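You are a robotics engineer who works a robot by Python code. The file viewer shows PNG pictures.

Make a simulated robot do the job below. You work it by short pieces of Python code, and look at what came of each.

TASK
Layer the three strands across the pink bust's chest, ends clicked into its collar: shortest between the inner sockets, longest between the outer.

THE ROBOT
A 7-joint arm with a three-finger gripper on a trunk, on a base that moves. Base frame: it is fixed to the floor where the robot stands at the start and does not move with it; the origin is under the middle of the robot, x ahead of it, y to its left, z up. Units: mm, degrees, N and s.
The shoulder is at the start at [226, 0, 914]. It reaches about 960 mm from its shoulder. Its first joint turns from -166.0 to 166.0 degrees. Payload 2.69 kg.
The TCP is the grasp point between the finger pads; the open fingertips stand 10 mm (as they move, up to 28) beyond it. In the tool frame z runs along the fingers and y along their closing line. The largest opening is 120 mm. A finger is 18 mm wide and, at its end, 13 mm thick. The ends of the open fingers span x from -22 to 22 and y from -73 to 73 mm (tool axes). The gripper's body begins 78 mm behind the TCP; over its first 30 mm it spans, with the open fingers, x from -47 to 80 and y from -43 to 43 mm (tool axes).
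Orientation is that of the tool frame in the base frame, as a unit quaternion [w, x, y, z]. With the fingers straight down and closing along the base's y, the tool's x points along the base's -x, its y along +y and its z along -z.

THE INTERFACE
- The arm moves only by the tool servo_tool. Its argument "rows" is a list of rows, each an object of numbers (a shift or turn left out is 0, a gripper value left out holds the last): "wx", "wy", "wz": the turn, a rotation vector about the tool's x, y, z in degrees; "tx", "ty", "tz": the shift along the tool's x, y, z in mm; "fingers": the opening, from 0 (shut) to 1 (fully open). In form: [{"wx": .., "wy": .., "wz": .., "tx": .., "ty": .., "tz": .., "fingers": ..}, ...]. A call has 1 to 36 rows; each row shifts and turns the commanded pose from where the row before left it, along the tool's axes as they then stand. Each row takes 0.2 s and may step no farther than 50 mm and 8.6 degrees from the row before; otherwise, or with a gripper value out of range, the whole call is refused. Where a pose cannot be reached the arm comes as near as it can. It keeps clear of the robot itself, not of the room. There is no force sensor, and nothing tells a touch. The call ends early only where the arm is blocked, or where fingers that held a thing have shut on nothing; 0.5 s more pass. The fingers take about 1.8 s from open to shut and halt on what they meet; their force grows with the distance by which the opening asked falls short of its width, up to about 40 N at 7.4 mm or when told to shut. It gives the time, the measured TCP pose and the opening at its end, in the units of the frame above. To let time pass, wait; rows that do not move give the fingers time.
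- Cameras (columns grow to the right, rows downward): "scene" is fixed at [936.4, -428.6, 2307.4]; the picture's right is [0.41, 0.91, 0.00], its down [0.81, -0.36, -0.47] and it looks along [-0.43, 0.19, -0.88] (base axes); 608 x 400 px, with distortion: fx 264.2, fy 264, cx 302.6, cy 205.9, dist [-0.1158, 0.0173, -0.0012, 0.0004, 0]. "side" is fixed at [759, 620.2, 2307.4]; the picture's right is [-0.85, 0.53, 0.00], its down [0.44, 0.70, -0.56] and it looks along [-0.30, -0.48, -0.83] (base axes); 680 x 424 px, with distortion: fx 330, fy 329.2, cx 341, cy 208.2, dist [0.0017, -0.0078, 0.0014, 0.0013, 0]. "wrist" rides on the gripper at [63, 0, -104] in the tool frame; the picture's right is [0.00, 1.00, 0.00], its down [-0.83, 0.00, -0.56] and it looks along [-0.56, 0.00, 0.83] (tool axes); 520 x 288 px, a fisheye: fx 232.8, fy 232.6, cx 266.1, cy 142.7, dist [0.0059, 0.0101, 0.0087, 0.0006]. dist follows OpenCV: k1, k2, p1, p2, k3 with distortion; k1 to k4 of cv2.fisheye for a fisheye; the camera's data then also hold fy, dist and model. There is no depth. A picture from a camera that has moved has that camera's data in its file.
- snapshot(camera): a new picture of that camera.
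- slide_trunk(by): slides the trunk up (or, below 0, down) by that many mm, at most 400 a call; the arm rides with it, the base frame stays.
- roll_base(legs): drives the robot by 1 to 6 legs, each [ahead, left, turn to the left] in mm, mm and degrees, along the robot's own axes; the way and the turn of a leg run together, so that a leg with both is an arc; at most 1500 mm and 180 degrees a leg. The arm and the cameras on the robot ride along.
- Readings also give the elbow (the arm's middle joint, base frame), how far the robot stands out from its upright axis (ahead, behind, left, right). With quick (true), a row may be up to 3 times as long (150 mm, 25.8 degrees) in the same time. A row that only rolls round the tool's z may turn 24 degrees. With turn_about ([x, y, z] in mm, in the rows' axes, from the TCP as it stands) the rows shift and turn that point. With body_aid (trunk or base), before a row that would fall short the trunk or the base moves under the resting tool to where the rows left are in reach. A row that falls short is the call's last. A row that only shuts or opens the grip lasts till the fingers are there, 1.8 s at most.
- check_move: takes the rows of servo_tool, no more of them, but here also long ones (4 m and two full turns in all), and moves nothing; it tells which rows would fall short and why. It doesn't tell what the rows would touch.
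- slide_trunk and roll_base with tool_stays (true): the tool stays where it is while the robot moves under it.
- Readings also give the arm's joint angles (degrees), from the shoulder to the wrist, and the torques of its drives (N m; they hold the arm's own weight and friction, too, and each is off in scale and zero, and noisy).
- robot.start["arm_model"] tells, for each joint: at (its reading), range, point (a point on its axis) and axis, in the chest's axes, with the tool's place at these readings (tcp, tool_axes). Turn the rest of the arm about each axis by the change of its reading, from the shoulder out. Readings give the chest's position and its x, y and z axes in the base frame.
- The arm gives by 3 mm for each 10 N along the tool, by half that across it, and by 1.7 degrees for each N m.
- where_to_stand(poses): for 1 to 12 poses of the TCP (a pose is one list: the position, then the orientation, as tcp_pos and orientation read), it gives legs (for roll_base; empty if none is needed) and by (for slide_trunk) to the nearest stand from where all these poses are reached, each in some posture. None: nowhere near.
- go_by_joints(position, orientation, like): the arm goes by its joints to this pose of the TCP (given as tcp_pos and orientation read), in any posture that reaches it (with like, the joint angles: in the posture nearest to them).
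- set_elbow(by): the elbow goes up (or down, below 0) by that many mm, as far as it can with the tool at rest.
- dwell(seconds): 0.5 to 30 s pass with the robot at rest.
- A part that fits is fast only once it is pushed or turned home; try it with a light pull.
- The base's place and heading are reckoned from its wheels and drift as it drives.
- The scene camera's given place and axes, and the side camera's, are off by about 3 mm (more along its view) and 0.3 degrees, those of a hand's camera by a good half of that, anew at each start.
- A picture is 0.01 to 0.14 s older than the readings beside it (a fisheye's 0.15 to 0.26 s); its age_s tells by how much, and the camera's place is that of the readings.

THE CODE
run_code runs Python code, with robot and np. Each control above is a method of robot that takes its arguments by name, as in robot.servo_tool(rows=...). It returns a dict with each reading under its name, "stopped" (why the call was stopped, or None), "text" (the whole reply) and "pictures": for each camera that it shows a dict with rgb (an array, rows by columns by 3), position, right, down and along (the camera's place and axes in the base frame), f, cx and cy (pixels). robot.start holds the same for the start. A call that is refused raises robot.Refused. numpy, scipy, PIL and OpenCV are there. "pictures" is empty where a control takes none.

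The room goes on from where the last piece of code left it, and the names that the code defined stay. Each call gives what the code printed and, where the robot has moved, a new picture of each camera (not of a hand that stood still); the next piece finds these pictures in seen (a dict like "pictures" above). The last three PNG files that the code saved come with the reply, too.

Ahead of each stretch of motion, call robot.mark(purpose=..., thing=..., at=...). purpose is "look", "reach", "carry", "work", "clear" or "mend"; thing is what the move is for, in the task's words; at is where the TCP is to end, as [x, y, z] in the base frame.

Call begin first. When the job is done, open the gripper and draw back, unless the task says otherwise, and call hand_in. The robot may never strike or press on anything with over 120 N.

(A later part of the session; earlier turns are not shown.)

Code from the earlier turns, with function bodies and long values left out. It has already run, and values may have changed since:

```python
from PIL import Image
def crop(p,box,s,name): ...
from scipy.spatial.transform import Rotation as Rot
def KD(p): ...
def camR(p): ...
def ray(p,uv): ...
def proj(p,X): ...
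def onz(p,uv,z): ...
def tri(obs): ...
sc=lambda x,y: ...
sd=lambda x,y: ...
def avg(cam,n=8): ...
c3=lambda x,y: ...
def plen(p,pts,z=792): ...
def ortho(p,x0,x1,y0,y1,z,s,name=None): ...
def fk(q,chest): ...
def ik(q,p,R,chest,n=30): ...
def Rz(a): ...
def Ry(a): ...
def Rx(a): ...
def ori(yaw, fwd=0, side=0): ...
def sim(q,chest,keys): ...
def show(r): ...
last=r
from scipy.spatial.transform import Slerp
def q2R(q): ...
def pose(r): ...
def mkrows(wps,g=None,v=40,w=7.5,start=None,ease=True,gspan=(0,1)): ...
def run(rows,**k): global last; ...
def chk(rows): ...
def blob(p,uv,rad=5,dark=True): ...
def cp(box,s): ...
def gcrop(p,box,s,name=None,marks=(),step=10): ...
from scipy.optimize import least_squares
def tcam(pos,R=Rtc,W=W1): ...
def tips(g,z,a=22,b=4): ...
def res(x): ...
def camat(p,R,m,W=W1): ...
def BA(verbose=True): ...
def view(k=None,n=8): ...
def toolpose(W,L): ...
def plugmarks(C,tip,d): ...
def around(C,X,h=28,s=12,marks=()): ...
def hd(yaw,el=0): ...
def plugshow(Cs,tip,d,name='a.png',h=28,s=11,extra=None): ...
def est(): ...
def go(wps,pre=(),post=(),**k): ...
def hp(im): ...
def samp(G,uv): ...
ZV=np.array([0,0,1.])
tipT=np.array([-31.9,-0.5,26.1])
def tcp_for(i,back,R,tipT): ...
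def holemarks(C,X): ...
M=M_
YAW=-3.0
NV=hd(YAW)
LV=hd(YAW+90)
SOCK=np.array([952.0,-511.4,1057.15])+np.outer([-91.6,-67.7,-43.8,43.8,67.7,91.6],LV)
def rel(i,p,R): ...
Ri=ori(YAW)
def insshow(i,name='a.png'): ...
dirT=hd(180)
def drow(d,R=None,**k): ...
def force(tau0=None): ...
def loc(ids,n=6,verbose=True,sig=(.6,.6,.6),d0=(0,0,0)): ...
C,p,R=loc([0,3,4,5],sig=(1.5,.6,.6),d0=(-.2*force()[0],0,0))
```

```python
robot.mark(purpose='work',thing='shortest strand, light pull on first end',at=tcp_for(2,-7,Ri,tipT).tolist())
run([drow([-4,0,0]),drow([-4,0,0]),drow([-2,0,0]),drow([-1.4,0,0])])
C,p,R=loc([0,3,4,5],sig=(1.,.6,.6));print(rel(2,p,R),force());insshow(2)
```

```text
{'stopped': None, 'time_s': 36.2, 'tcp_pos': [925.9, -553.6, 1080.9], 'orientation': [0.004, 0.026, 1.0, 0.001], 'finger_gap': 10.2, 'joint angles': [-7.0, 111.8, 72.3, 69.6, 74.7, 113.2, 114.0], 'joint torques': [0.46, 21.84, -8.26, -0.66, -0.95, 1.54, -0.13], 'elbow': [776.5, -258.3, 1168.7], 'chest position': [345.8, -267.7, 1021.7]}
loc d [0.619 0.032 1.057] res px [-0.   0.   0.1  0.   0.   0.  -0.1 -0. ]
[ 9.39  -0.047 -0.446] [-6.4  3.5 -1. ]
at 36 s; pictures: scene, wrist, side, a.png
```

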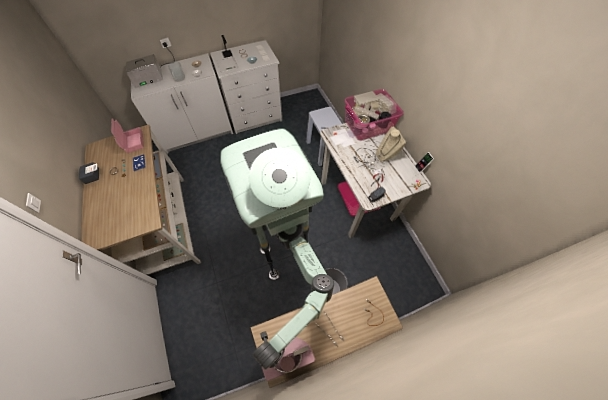

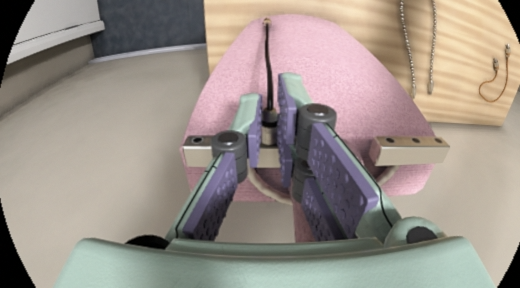

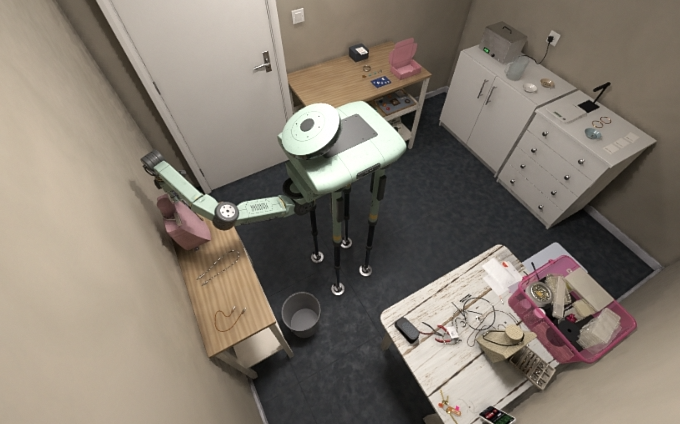

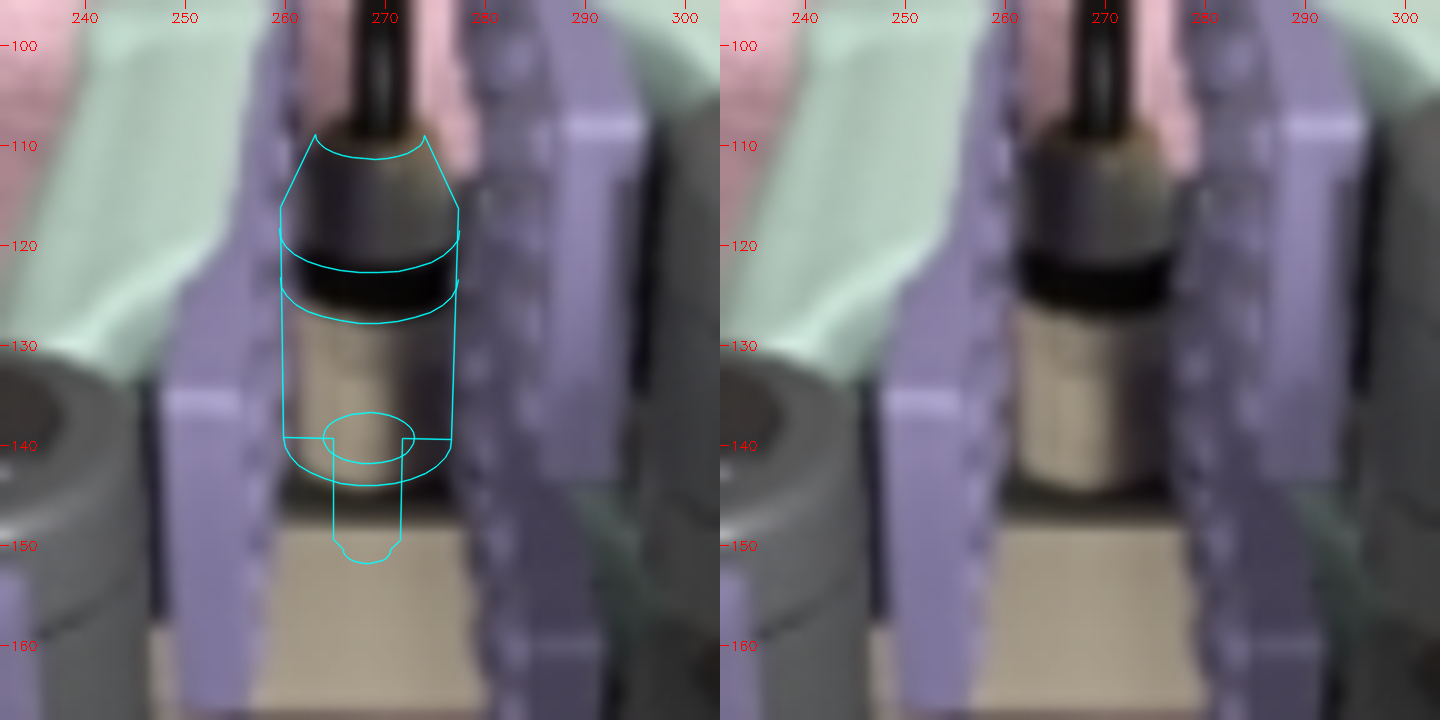

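```python
Ca=C;D1=avg('side');S1=avg('scene')
Image.fromarray(np.hstack([gcrop(Ca,(240,0,300,60),11),gcrop(D1,(160,195,220,255),11)])).save('a.png')
def oriF(yaw,fwd,head): return Rz(head)@ori(yaw,fwd)
for fw,hh in((74,-3),(85,-3),(85,-15),(90,-15)):
    Rg=oriF(180,fw,hh);pg=np.array([890,-553,885])-Rg[:,2]*70
    wps=[(p+[-3,0,18],Ri),([870,-550,1095],ori(20,5)),([815,-545,1010],oriF(95,40,hh/2)),(pg,Rg),(pg+Rg[:,2]*44,Rg)]
    chk(mkrows(wps,w=8.4,ease=False))
def simw(wps):
    q=np.array(last['joint angles']);ch=np.array(last['chest position']);p_,R_=fk(q,ch)[:2]
    for pn,Rn in wps:
        sl=Slerp([0,1],Rot.from_matrix([R_,Rn]));me=0
        for s in np.linspace(0,1,30): q,e=ik(q,p_+(np.array(pn)-p_)*s,sl(s).as_matrix(),ch);me=max(me,e)
        p_,R_=np.array(pn,float),Rn;print(p_.round(0),q.round(0),round(me,3),fk(q,ch)[2][3].round(0))
simw(wps)
```

```text
25 every row is in reach
26 every row is in reach
25 would fall short: row 18, 19, 20, 21, 22, 23, 24 (row 18: joint 4 at its end (1 is at the shoulder); short by 4.0 mm and 2.0 degrees; another posture of the arm reaches the last pose; with body_aid the robot looks for a place from which the rows are in reach)
25 would fall short: row 18, 19, 20, 21, 22, 23, 24 (row 18: joint 4 at its end (1 is at the shoulder); short by 13.0 mm and 7.0 degrees; another posture of the arm reaches the last pose; with body_aid the robot looks for a place from which the rows are in reach)
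[ 924. -554. 1101.] [ -6. 113.  72.  67.  74. 115. 115.] 0.0 [ 773. -267. 1175.]
[ 870. -550. 1095.] [-13. 115.  70.  84.  70. 110.  81.] 0.0 [ 765. -228. 1188.]
[ 815. -545. 1010.] [-25. 122.  74. 128.  95.  89. -16.] 0.0 [ 732. -171. 1221.]
[ 822. -535.  885.] [   9.  122.  139.  145.  162.  113. -152.] 0.078 [ 756. -341. 1192.]
[ 865. -546.  885.] [  10.  124.  143.  139.  164.  107. -153.] 0.031 [ 753. -344. 1197.]
at 37 s; pictures: scene, wrist, side, a.png
```

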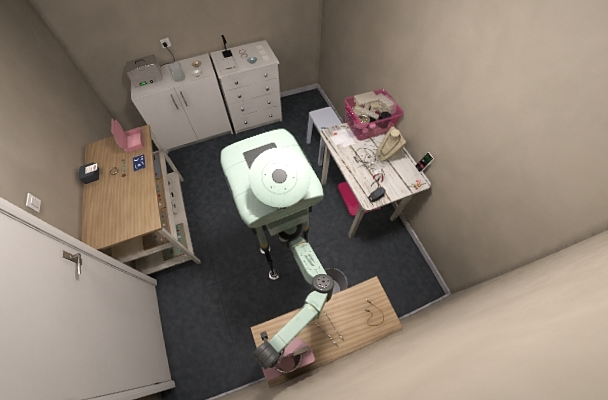

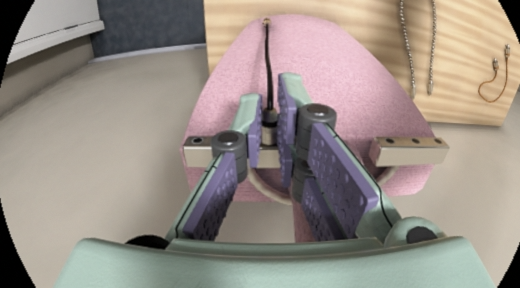

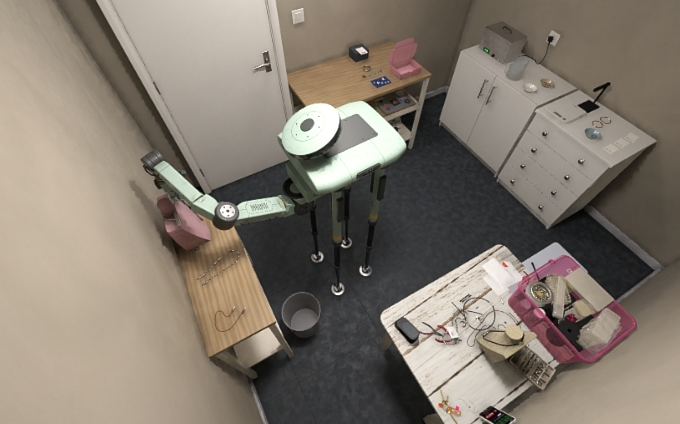

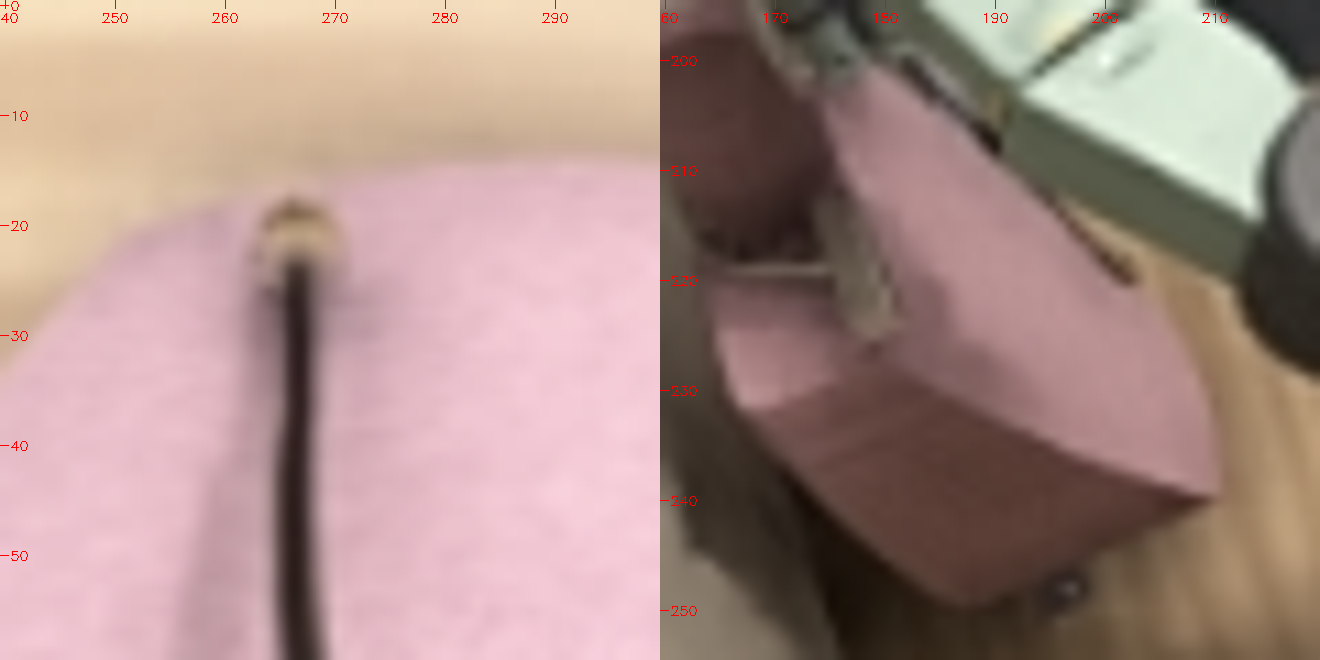

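```python
robot.mark(purpose='clear',thing='shortest strand, first end',at=[920,-553,1100])
run([drow([2.2,0,0]),{'fingers':18/120},drow([-1.5,0,8]),drow([-4,0,10])])
robot.mark(purpose='reach',thing='shortest strand, second end',at=[828,-558,945])
go([([865,-550,1097],ori(20,5)),([825,-552,1010],oriF(85,38,-1)),([828,-558,945],oriF(125,56,-2))],w=8.4,g=24/120)
C6=view();print(est()[0]);u=proj(C6,[890,-553,865]);print(u)
Image.fromarray(around(C6,[890,-553,865],45,11)).save('a.png')
```

```text
{'stopped': None, 'time_s': 38.0, 'tcp_pos': [920.4, -551.4, 1098.3], 'orientation': [-0.001, 0.026, 1.0, 0.004], 'finger_gap': 18.1, 'joint angles': [-6.3, 113.3, 71.8, 67.8, 73.7, 115.0, 114.2], 'joint torques': [-0.47, 20.79, -8.31, -1.68, -0.03, -0.05, -0.06], 'elbow': [772.7, -265.1, 1177.9], 'chest position': [343.5, -265.0, 1022.7]}
{'stopped': None, 'time_s': 41.9, 'tcp_pos': [828.1, -558.0, 947.2], 'orientation': [-0.208, 0.777, -0.419, 0.422], 'finger_gap': 24.1, 'joint angles': [-12.2, 110.9, 89.0, 134.2, 123.2, 104.3, -63.3], 'joint torques': [0.34, 14.71, -8.38, -2.84, 1.21, 0.78, 0.04], 'elbow': [781.2, -231.4, 1151.1], 'chest position': [343.1, -266.8, 1024.2]}
[ 827.491 -558.585  946.648]
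[292.204 100.055]
at 42 s; pictures: scene, wrist, side, a.png
```

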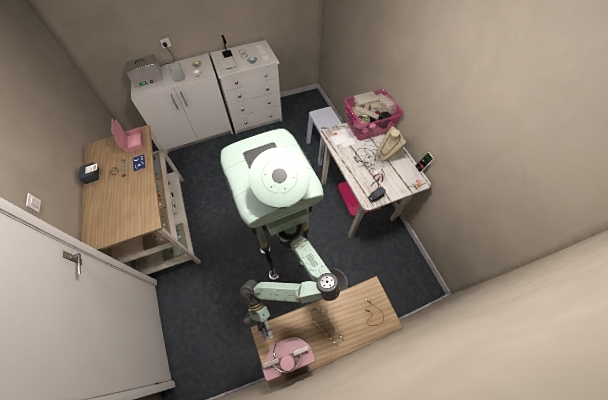

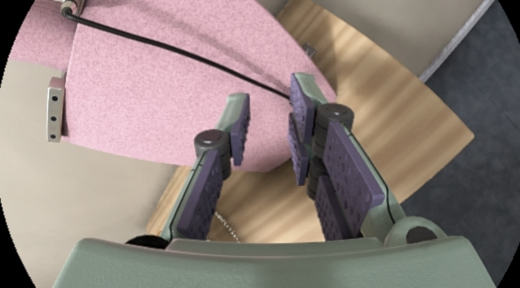

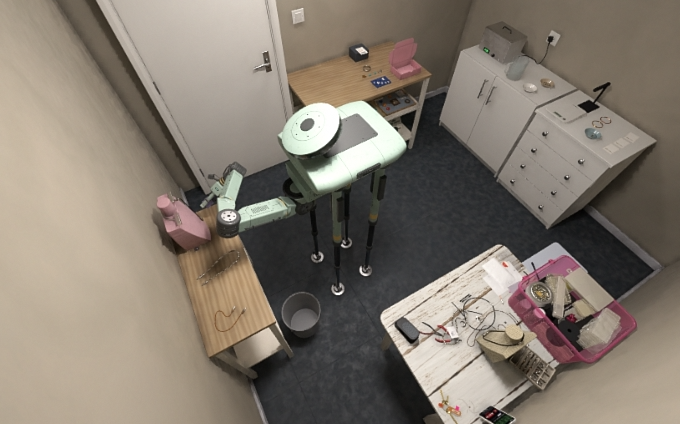

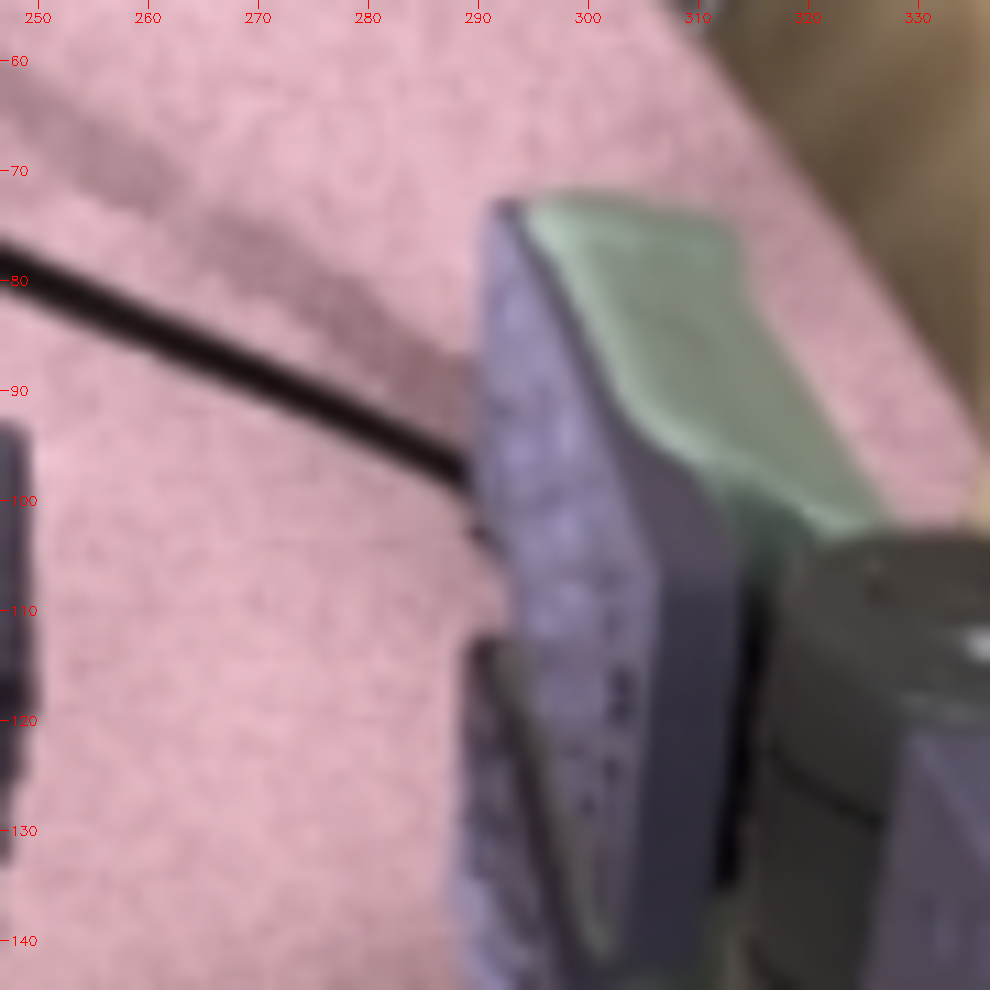

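```python
Xb,e=tri([(C6,(290.5,99)),(Ca,(266.5,22.5))]);print(Xb,e)
Rg=oriF(180,76,-3);tgt=Xb-Rg[:,2]*(25+32)
rows=mkrows([(tgt,Rg)],w=8.4,start=est());chk(rows)
robot.mark(purpose='reach',thing='shortest strand, second end',at=tgt.tolist())
run(rows)
C7=view();p,R=est();print(p,tgt)
d=-Rg[:,0];plugshow([C7,Ca],Xb+31*d,d)
```

```text
[ 892.822 -552.636  864.581] [array([ 0.1, -0.4]), array([ 0.2, -0.1])]
8 every row is in reach
{'stopped': None, 'time_s': 44.0, 'tcp_pos': [837.2, -549.2, 878.4], 'orientation': [0.015, 0.788, -0.023, 0.615], 'finger_gap': 24.1, 'joint angles': [-0.7, 110.8, 117.0, 137.2, 148.6, 112.7, -135.7], 'joint torques': [0.15, 15.25, -6.74, -0.82, 1.22, 1.39, -0.08], 'elbow': [790.0, -292.4, 1136.2], 'chest position': [343.1, -266.7, 1023.9]}
[ 836.985 -549.574  878.772] [ 837.591 -549.741  878.37 ]
at 44 s; pictures: scene, wrist, side, a.png
```

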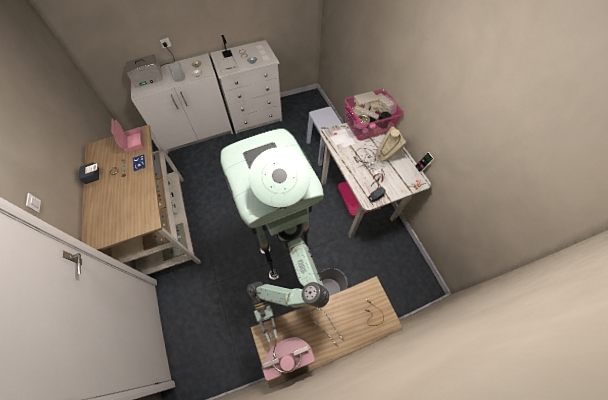

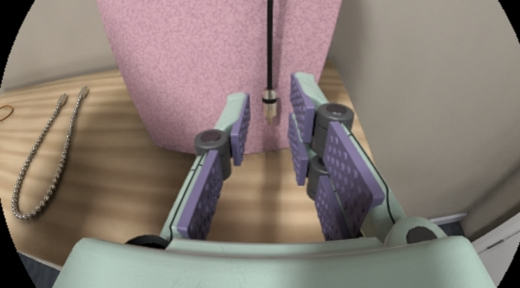

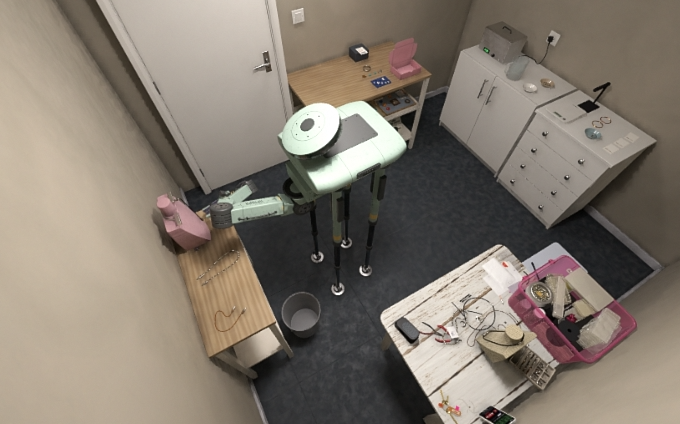

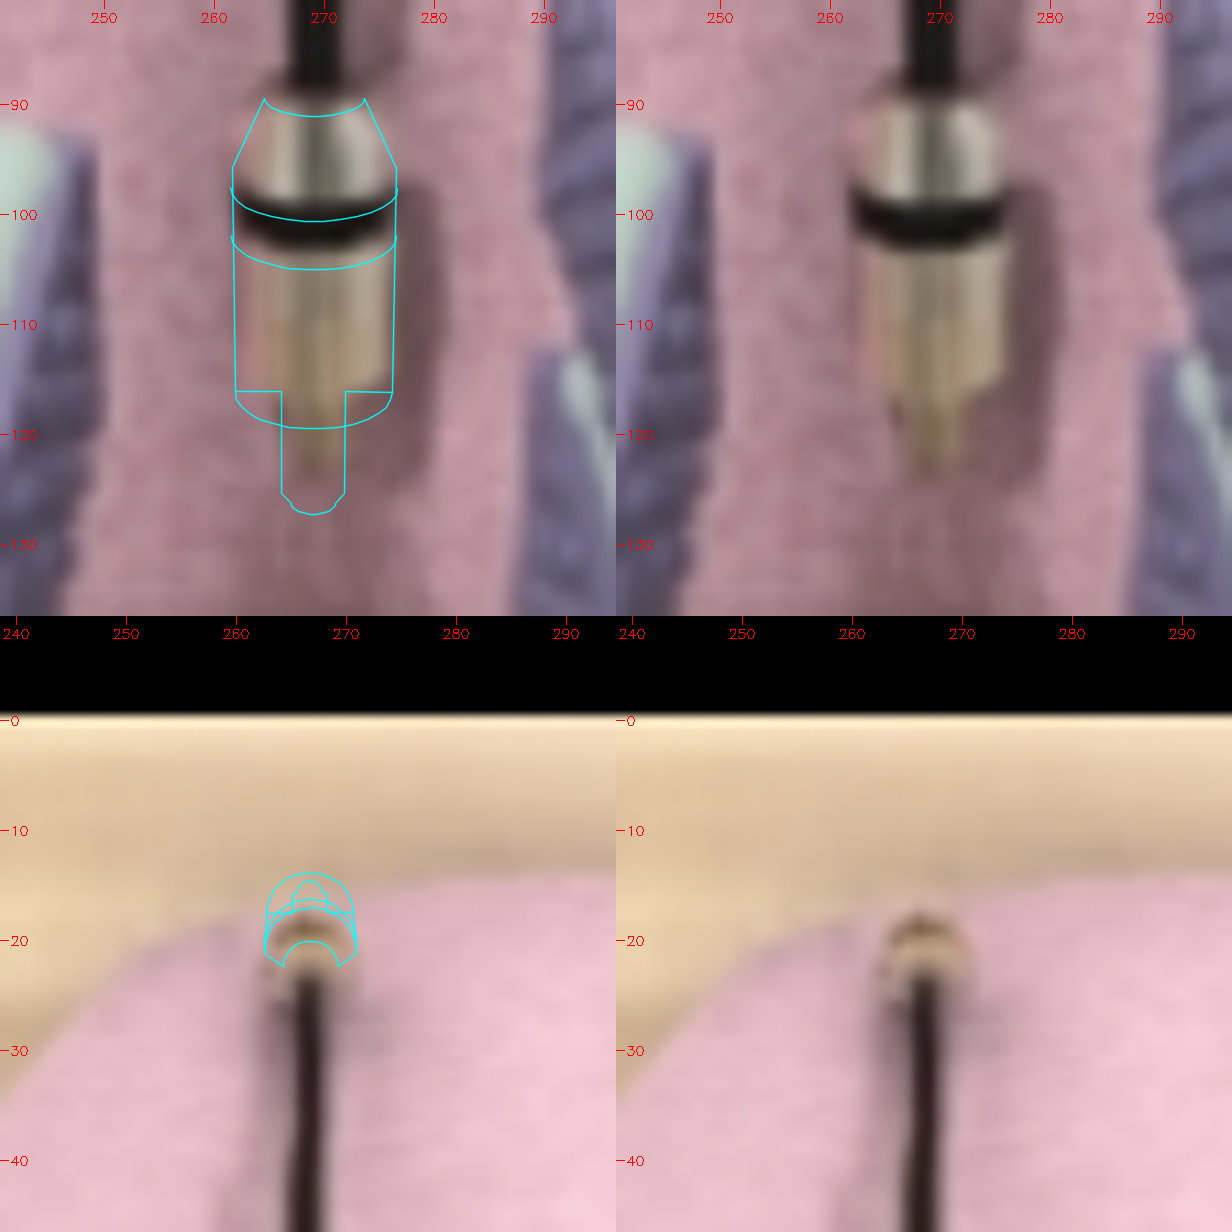

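```python
G1,G2=hp(C6['rgb']),hp(C7['rgb'])
for z,y in((900,-520),(880,-535),(920,-540),(900,-575),(870,-580),(940,-520)):
    best=[];yy,zz=np.meshgrid(np.arange(-10,10,.5),np.arange(-12,12,.5))
    for x in np.arange(880,935,.25):
        X=np.c_[x+zz.ravel()*.28+yy.ravel()*.05,y+yy.ravel(),z+zz.ravel()]
        best.append((np.nan_to_num(np.corrcoef(samp(G1,proj(C6,X)),samp(G2,proj(C7,X)))[0,1]),x))
    print(z,y,np.round(max(best),2))
def darkc(g,lo,hi):
    s=g[lo:hi];w=np.clip(np.median(s)*.75-s,0,None);return lo+(w*np.arange(len(s))).sum()/w.sum()
g6=C6['rgb'].mean(2);g7=C7['rgb'].mean(2)
r1,r2=ray(C7,(darkc(g7[20],255,285),20)),ray(C7,(darkc(g7[85],255,285),85));nn=np.cross(r1,r2)
for u in(200,230,250,260,270,280,287):
    v0=int(99-(290-u)*.46);v=darkc(g6[:,u],v0-9,v0+9);d_=ray(C6,(u,v));t=((C7['position']-C6['position'])@nn)/(d_@nn);print(u,round(v,1),C6['position']+t*d_)
print(tri([(C6,(290.5,99)),(Ca,(266.5,22.5)),(C7,(269.2,88))]))
```

```text
900 -520 [  0.11 899.5 ]
880 -535 [  0.22 901.75]
920 -540 [  0.53 900.25]
900 -575 [  0.78 911.25]
870 -580 [  0.41 910.5 ]
940 -520 [  0.06 901.5 ]
200 58.6 [ 906.099 -552.988  958.692]
230 71.0 [ 902.442 -553.047  932.822]
250 80.1 [ 898.7   -553.026  913.929]
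260 84.5 [ 897.206 -553.05   903.376]
270 88.8 [ 896.056 -553.107  891.79 ]
280 93.3 [ 894.389 -553.139  879.567]
287 96.7 [ 892.8   -553.139  870.671]
(array([ 892.603, -552.728,  865.579]), [array([-0.3, -0.5]), array([ 0.2, -0.2]), array([0.1, 0.5])])
at 44 s; pictures: none, as the robot has not moved
```

```python
Rg=oriF(180,81.5,-3);d=-Rg[:,0];Xb=np.array([892.5,-553.1,865.7]);tipW=Xb+31*d
tgt=tipW-Rg@np.array([-31.7,0,24.8])
rows=mkrows([(tgt-12*Rg[:,2],Rg),(tgt,Rg)],v=9,w=3,g=21/120,start=est());chk(rows)
robot.mark(purpose='reach',thing='shortest strand, second end',at=tgt.tolist())
run(rows)
C8=view();p,R=est();print(p,tgt,R.T@(tipW-p))
plugshow([C7,C8],tipW,d)
```

```text
5 every row is in reach
{'stopped': None, 'time_s': 45.4, 'tcp_pos': [868.6, -551.3, 868.4], 'orientation': [0.016, 0.757, -0.019, 0.653], 'finger_gap': 21.3, 'joint angles': [0.8, 109.8, 123.8, 132.4, 156.4, 112.3, -136.9], 'joint torques': [0.1, 16.76, -6.88, -0.7, 1.23, 1.21, -0.06], 'elbow': [786.5, -300.0, 1127.1], 'chest position': [343.1, -266.7, 1023.9]}
[ 868.941 -551.302  868.63 ] [ 868.109 -551.822  870.058] [-30.437   0.634  23.754]
at 45 s; pictures: scene, wrist, side, a.png
```

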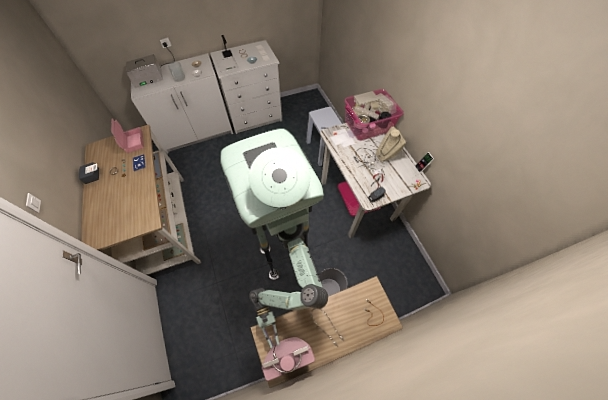

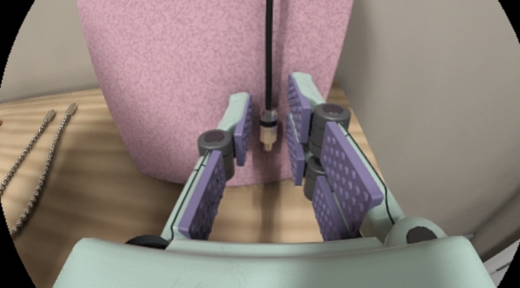

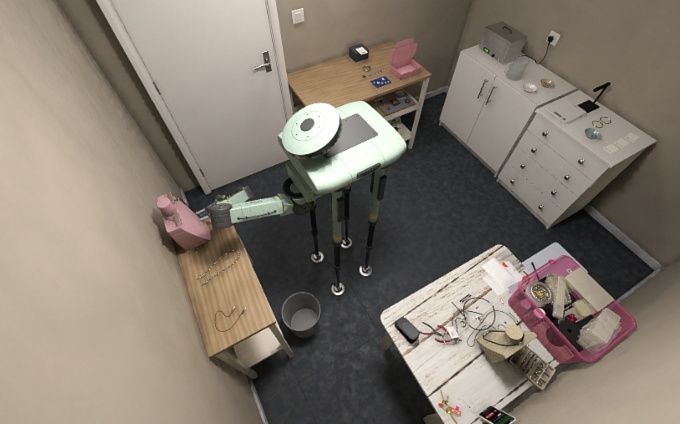

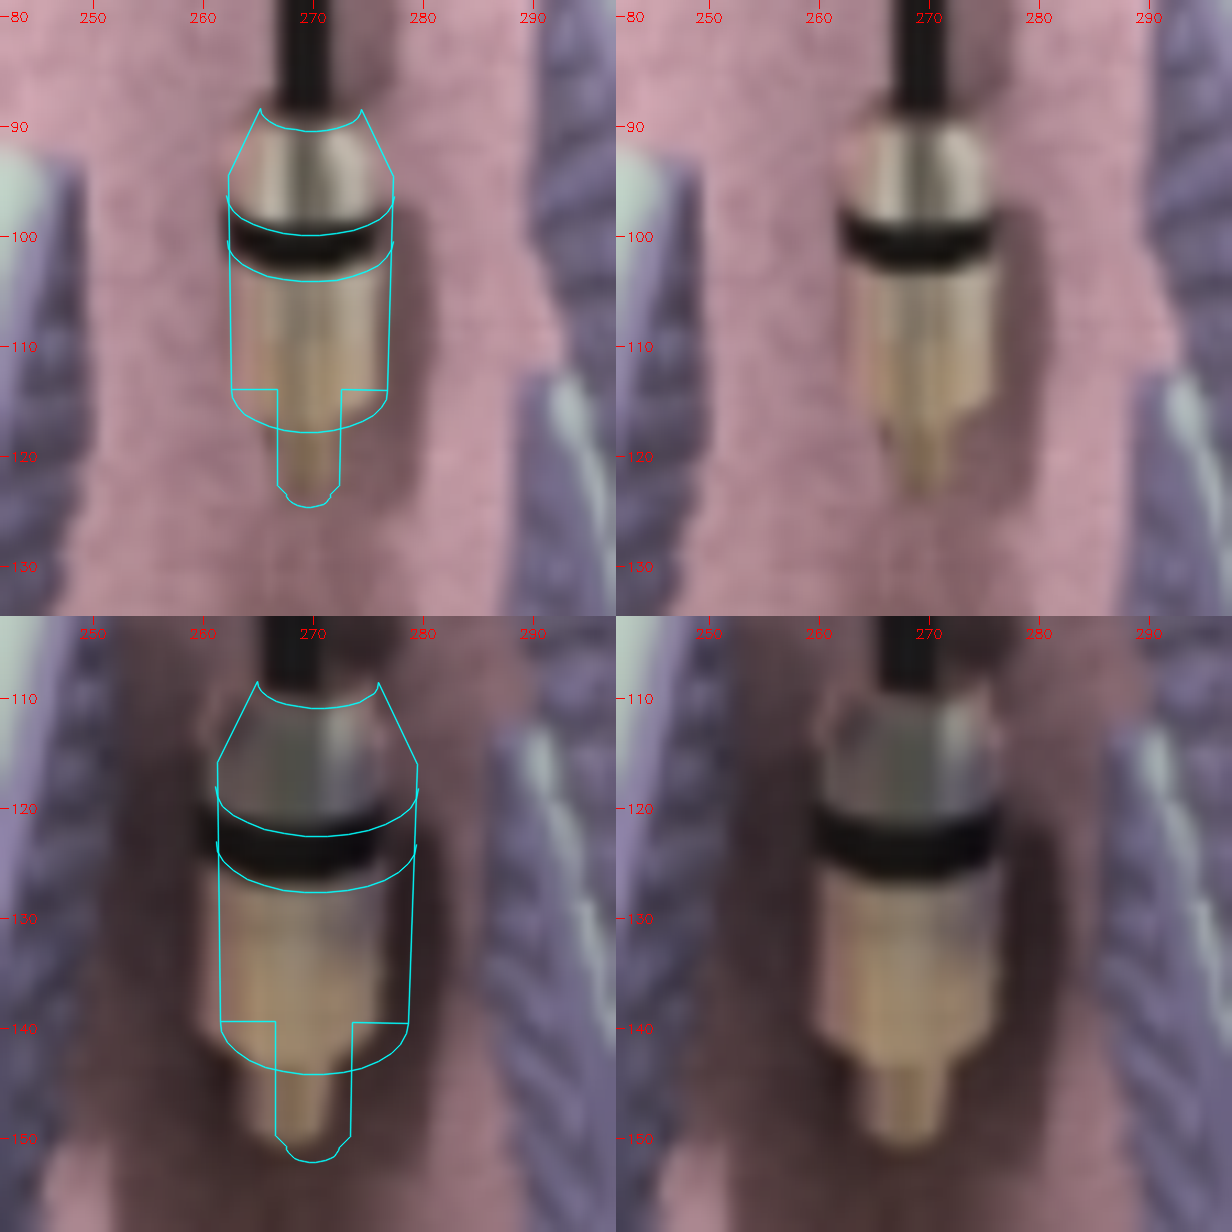

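```python
robot.mark(purpose='reach',thing='shortest strand, second end',at=(p+1.3*R[:,0]).tolist())
run([{'tx':1.4,'ty':-0.3},{'fingers':0.0}])
C9=view();p,R=est();print(p,R.T@(tipW-p))
T=camat(np.zeros(3),np.eye(3),M,C9)
plugshow([T],[-31.5,-0.5,24.2],hd(180),h=36,s=10)
```

```text
{'stopped': None, 'time_s': 46.5, 'tcp_pos': [868.8, -551.6, 869.7], 'orientation': [0.016, 0.756, -0.019, 0.654], 'finger_gap': 10.7, 'joint angles': [0.6, 110.0, 123.4, 132.6, 156.2, 112.2, -136.7], 'joint torques': [0.02, 16.8, -7.11, -0.65, 1.12, 1.34, -0.02], 'elbow': [794.2, -298.3, 1128.0], 'chest position': [343.1, -266.7, 1023.9]}
[ 868.483 -551.675  870.466] [-32.24    0.264  24.389]
at 47 s; pictures: scene, wrist, side, a.png
```

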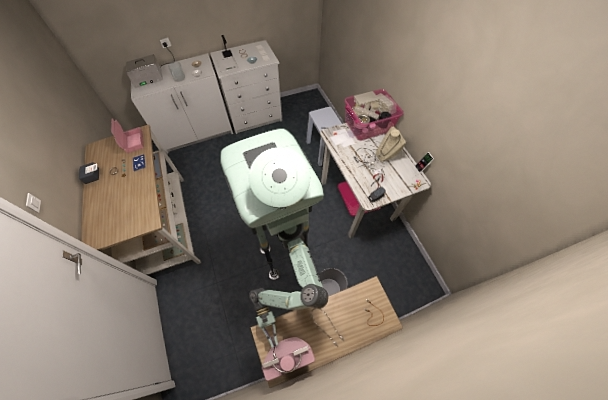

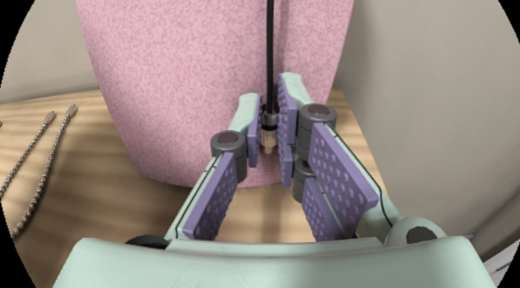

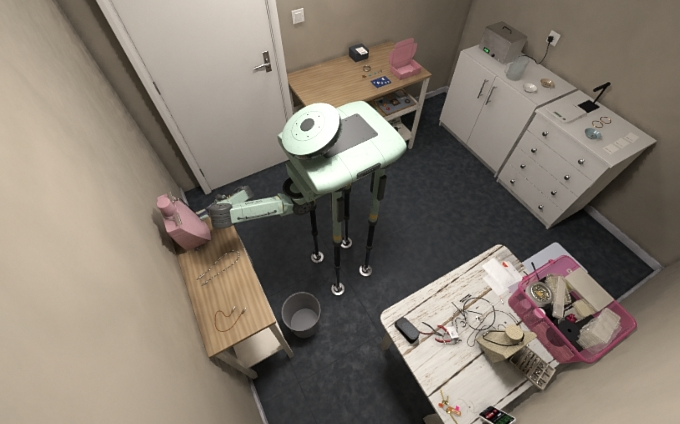

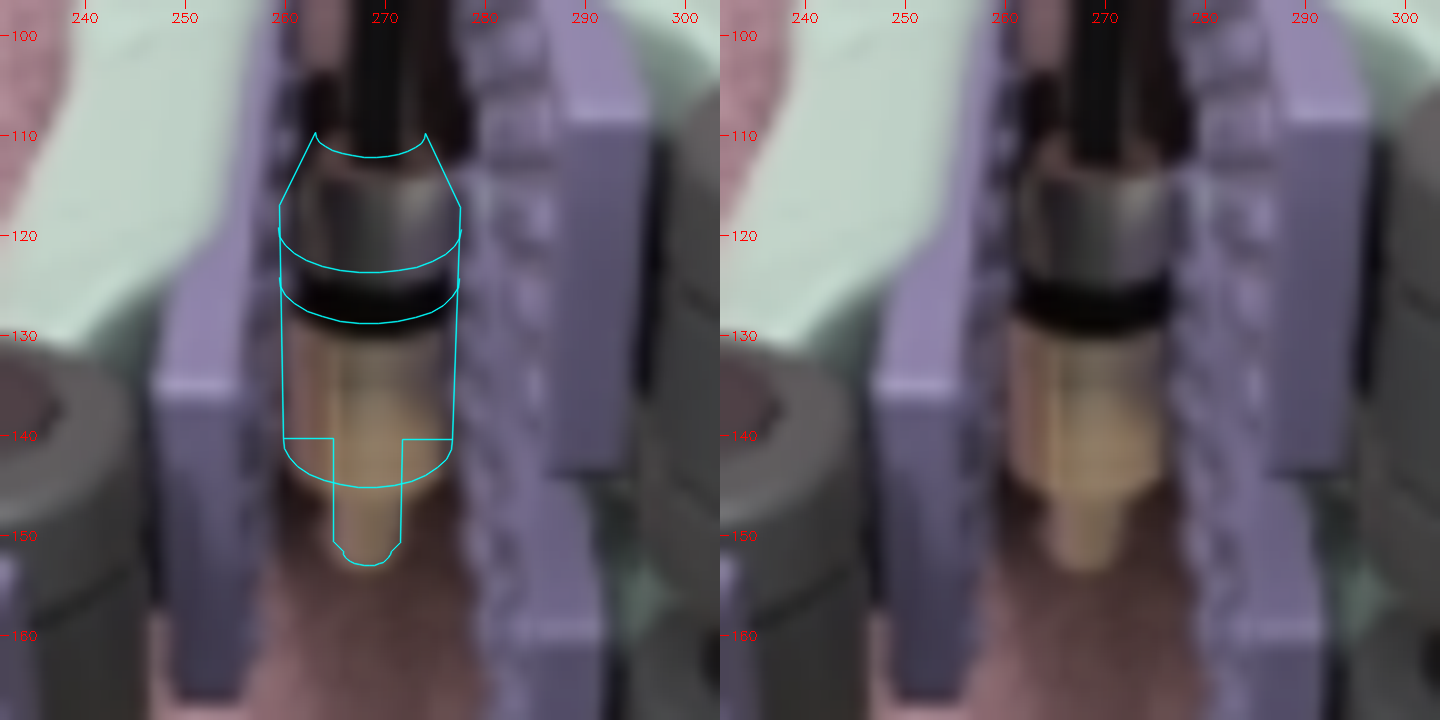

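```python
tipT=np.array([-32.5,-0.6,24.2]);backT=tipT+[31,0,0]
def bw(X,R): return (np.array(X,float)-R@backT,R)
Ri=ori(YAW);tgt=tcp_for(3,7,Ri,tipT)
wps=[bw([878,-552,882],oriF(176,77,-3)),bw([862,-540,915],oriF(150,65,-3)),bw([855,-508,965],oriF(100,44,-3)),bw([868,-478,1030],oriF(35,12,-3)),(tgt-18*NV,Ri),(tgt,Ri)]
rows=mkrows(wps,w=8.4,v=22,start=est());chk(rows)
robot.mark(purpose='carry',thing='shortest strand to the left inner socket',at=tgt.tolist())
run(rows)
C,p,R=loc([1,3,5]);print(rel(3,p,R));insshow(3);tau0=np.array(last['joint torques'])
```

```text
26 every row is in reach
{'stopped': None, 'time_s': 52.2, 'tcp_pos': [916.0, -465.1, 1082.4], 'orientation': [0.0, 0.027, 1.0, 0.001], 'finger_gap': 10.7, 'joint angles': [-21.8, 110.8, 68.1, 82.1, 70.7, 113.2, 114.6], 'joint torques': [-0.34, 19.69, -9.11, -1.79, 0.09, -0.04, 0.0], 'elbow': [764.9, -171.9, 1167.0], 'chest position': [344.9, -266.4, 1024.4]}
loc d [-0.38  -1.32   0.219] res px [-0.1  0.3 -0.   0.1  0.  -3.9]
[-6.019 -1.37   0.649]
at 52 s; pictures: scene, wrist, side, a.png
```

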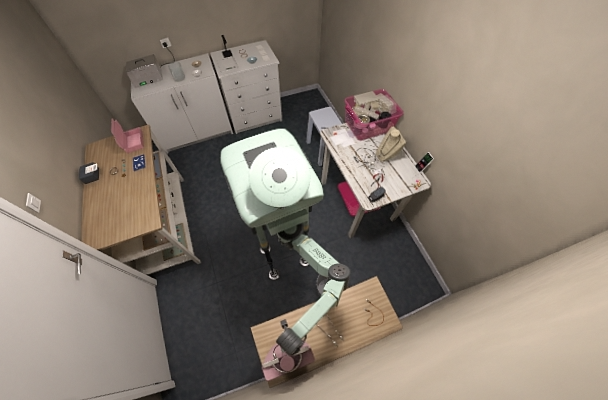

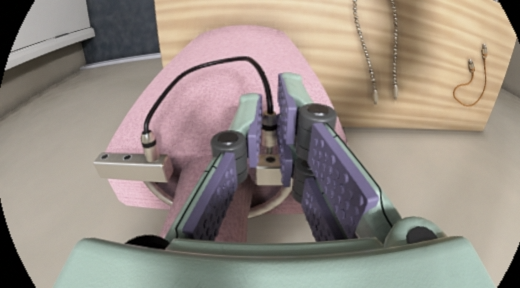

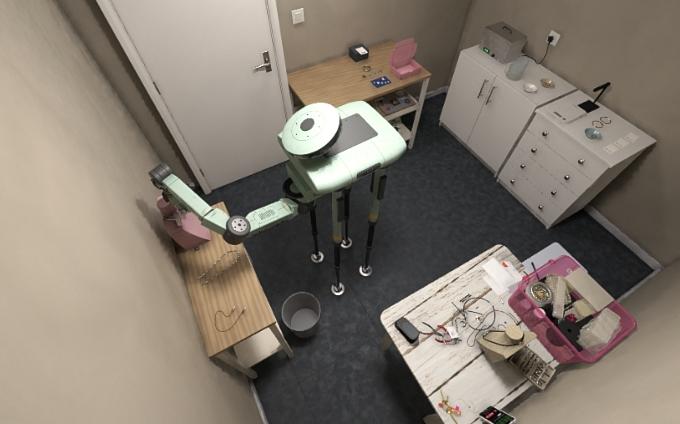

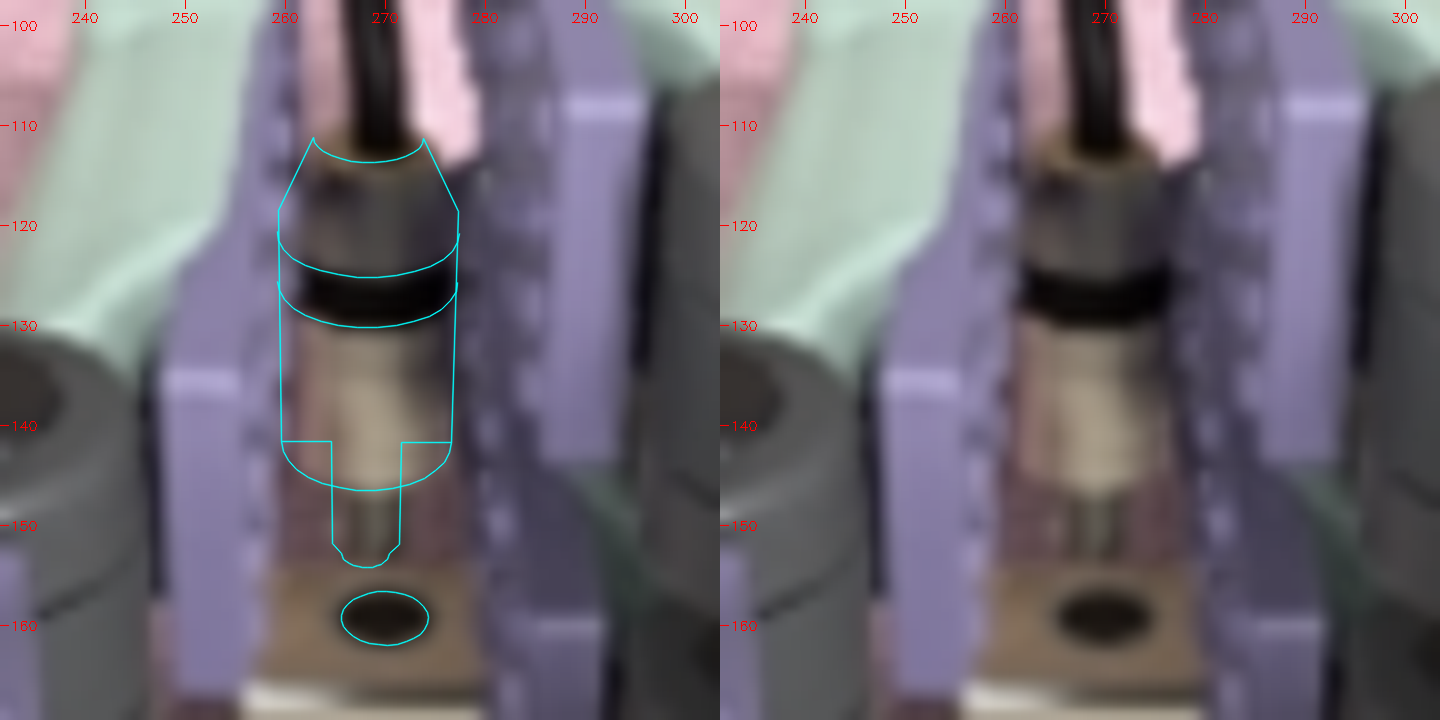

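```python
tipT=np.array([-32.5,-0.35,24.5])
C,p,R=loc([0,1,3]);e=rel(3,p,R);print(e)
robot.mark(purpose='work',thing='shortest strand into the left inner socket',at=tcp_for(3,-9,Ri,tipT).tolist())
run([drow([2.5,-e[1],-e[2]-.2]),drow([2.5,0,0]),drow([2,0,0]),drow([1.5,0,0])]);cmd=e[0]+8.5
C,p,R=loc([0,1]);print(rel(3,p,R),force(),cmd);insshow(3)
```

```text
loc d [-0.141 -1.427  0.26 ] res px [ 0.   0.1 -0.1  0.1 -0.  -0.2]
[-5.775 -1.214  0.39 ]
{'stopped': None, 'time_s': 53.2, 'tcp_pos': [920.8, -463.7, 1082.1], 'orientation': [-0.001, 0.028, 1.0, -0.001], 'finger_gap': 10.7, 'joint angles': [-21.4, 110.7, 68.5, 80.8, 71.1, 113.4, 115.8], 'joint torques': [-0.2, 18.85, -7.63, -3.63, 1.3, -0.58, 0.05], 'elbow': [765.1, -176.3, 1162.6], 'chest position': [344.4, -266.4, 1024.5]}
loc d [ 0.203 -0.751  1.084] res px [ 0.   0.  -0.1  0. ]
[-0.34   0.686  1.   ] [ 5.8  0.1 -1.7] 2.725426245460775
at 53 s; pictures: scene, wrist, side, a.png
```

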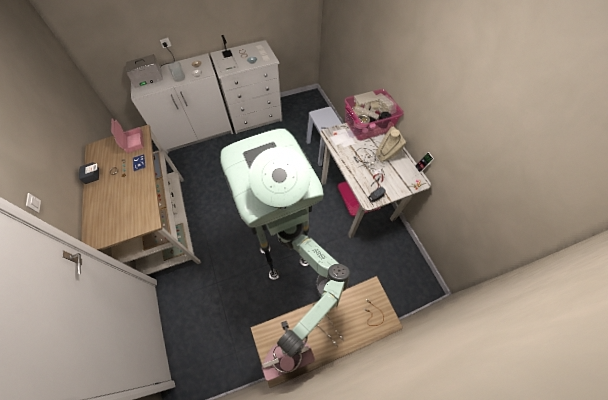

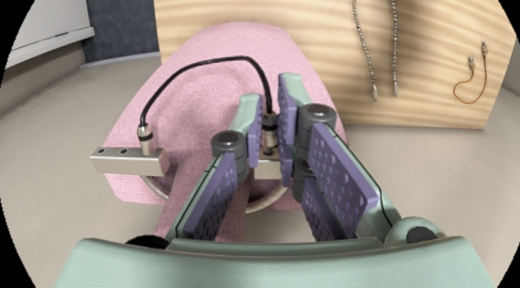

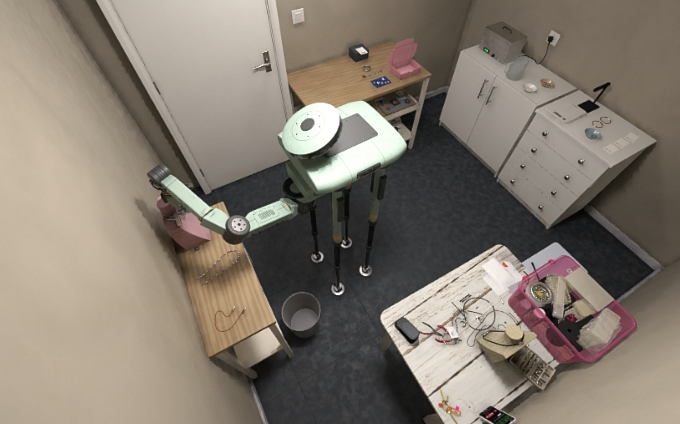

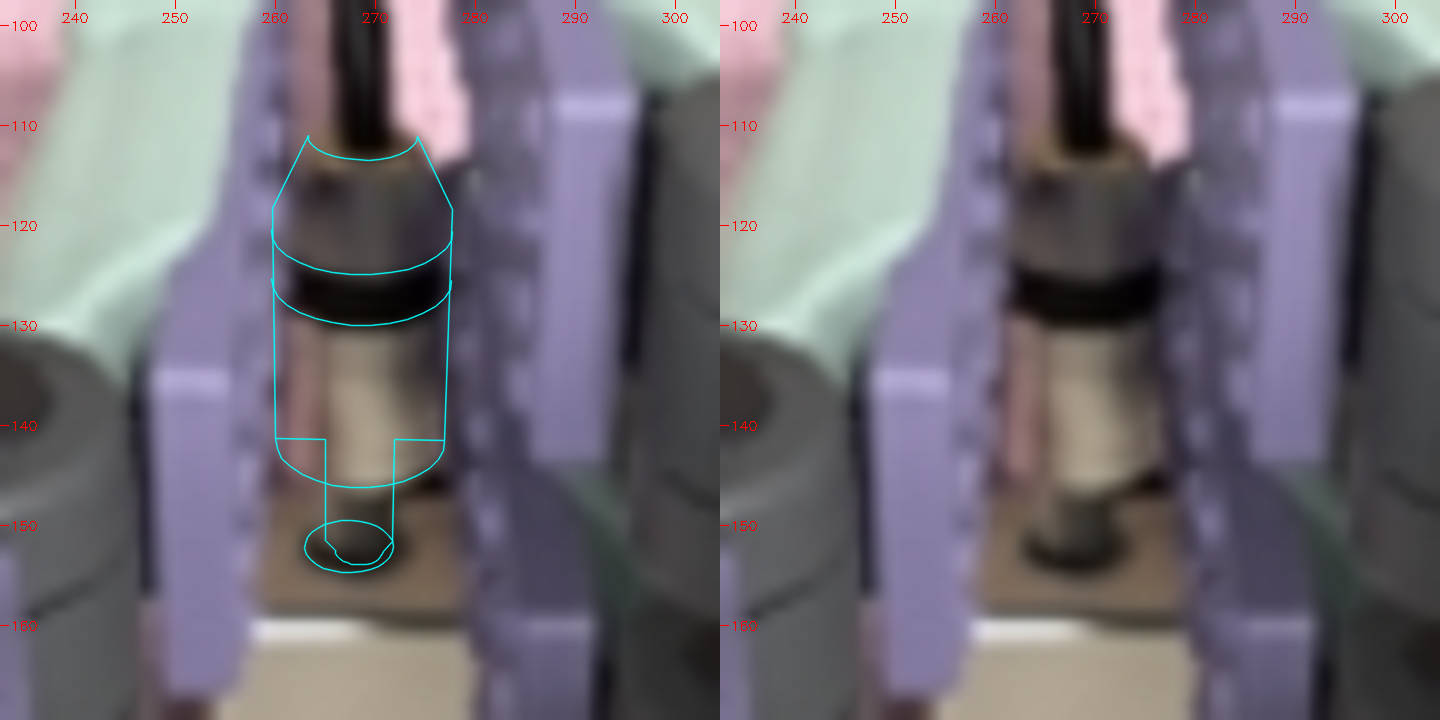

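```python
tipT=np.array([-33.3,-0.5,25.8]);dirT=np.array([-np.cos(np.radians(3)),0,np.sin(np.radians(3))])
wv=np.degrees(Rot.from_matrix(Ri.T@oriF(0,3,YAW)).as_rotvec());print(wv)
run([drow([0,-.2,.2],wy=float(wv[1]/2)),drow([0.5,0,0],wy=float(wv[1]/2)),drow([1.5,0,0]),drow([1,0,0])],turn_about=tipT.tolist());cmd+=3
C,p,R=loc([0,1],sig=(1,.6,.6));print(rel(3,p,R),force(),cmd);insshow(3)
```

```text
[-0. -3. -0.]
{'stopped': None, 'time_s': 54.2, 'tcp_pos': [923.4, -464.4, 1079.8], 'orientation': [0.022, 0.03, 0.999, 0.001], 'finger_gap': 10.7, 'joint angles': [-22.4, 110.8, 68.3, 83.1, 72.8, 111.7, 115.6], 'joint torques': [-0.5, 19.98, -8.38, -4.8, 1.9, -1.05, 0.06], 'elbow': [764.8, -172.6, 1165.0], 'chest position': [344.4, -266.4, 1024.4]}
loc d [-0.12  -0.93   0.929] res px [-0.1  0.1 -0.  -0. ]
[ 3.716  0.22  -0.734] [ 8.6 -0.4  1.1] 5.725426245460775
at 54 s; pictures: scene, wrist, side, a.png
```

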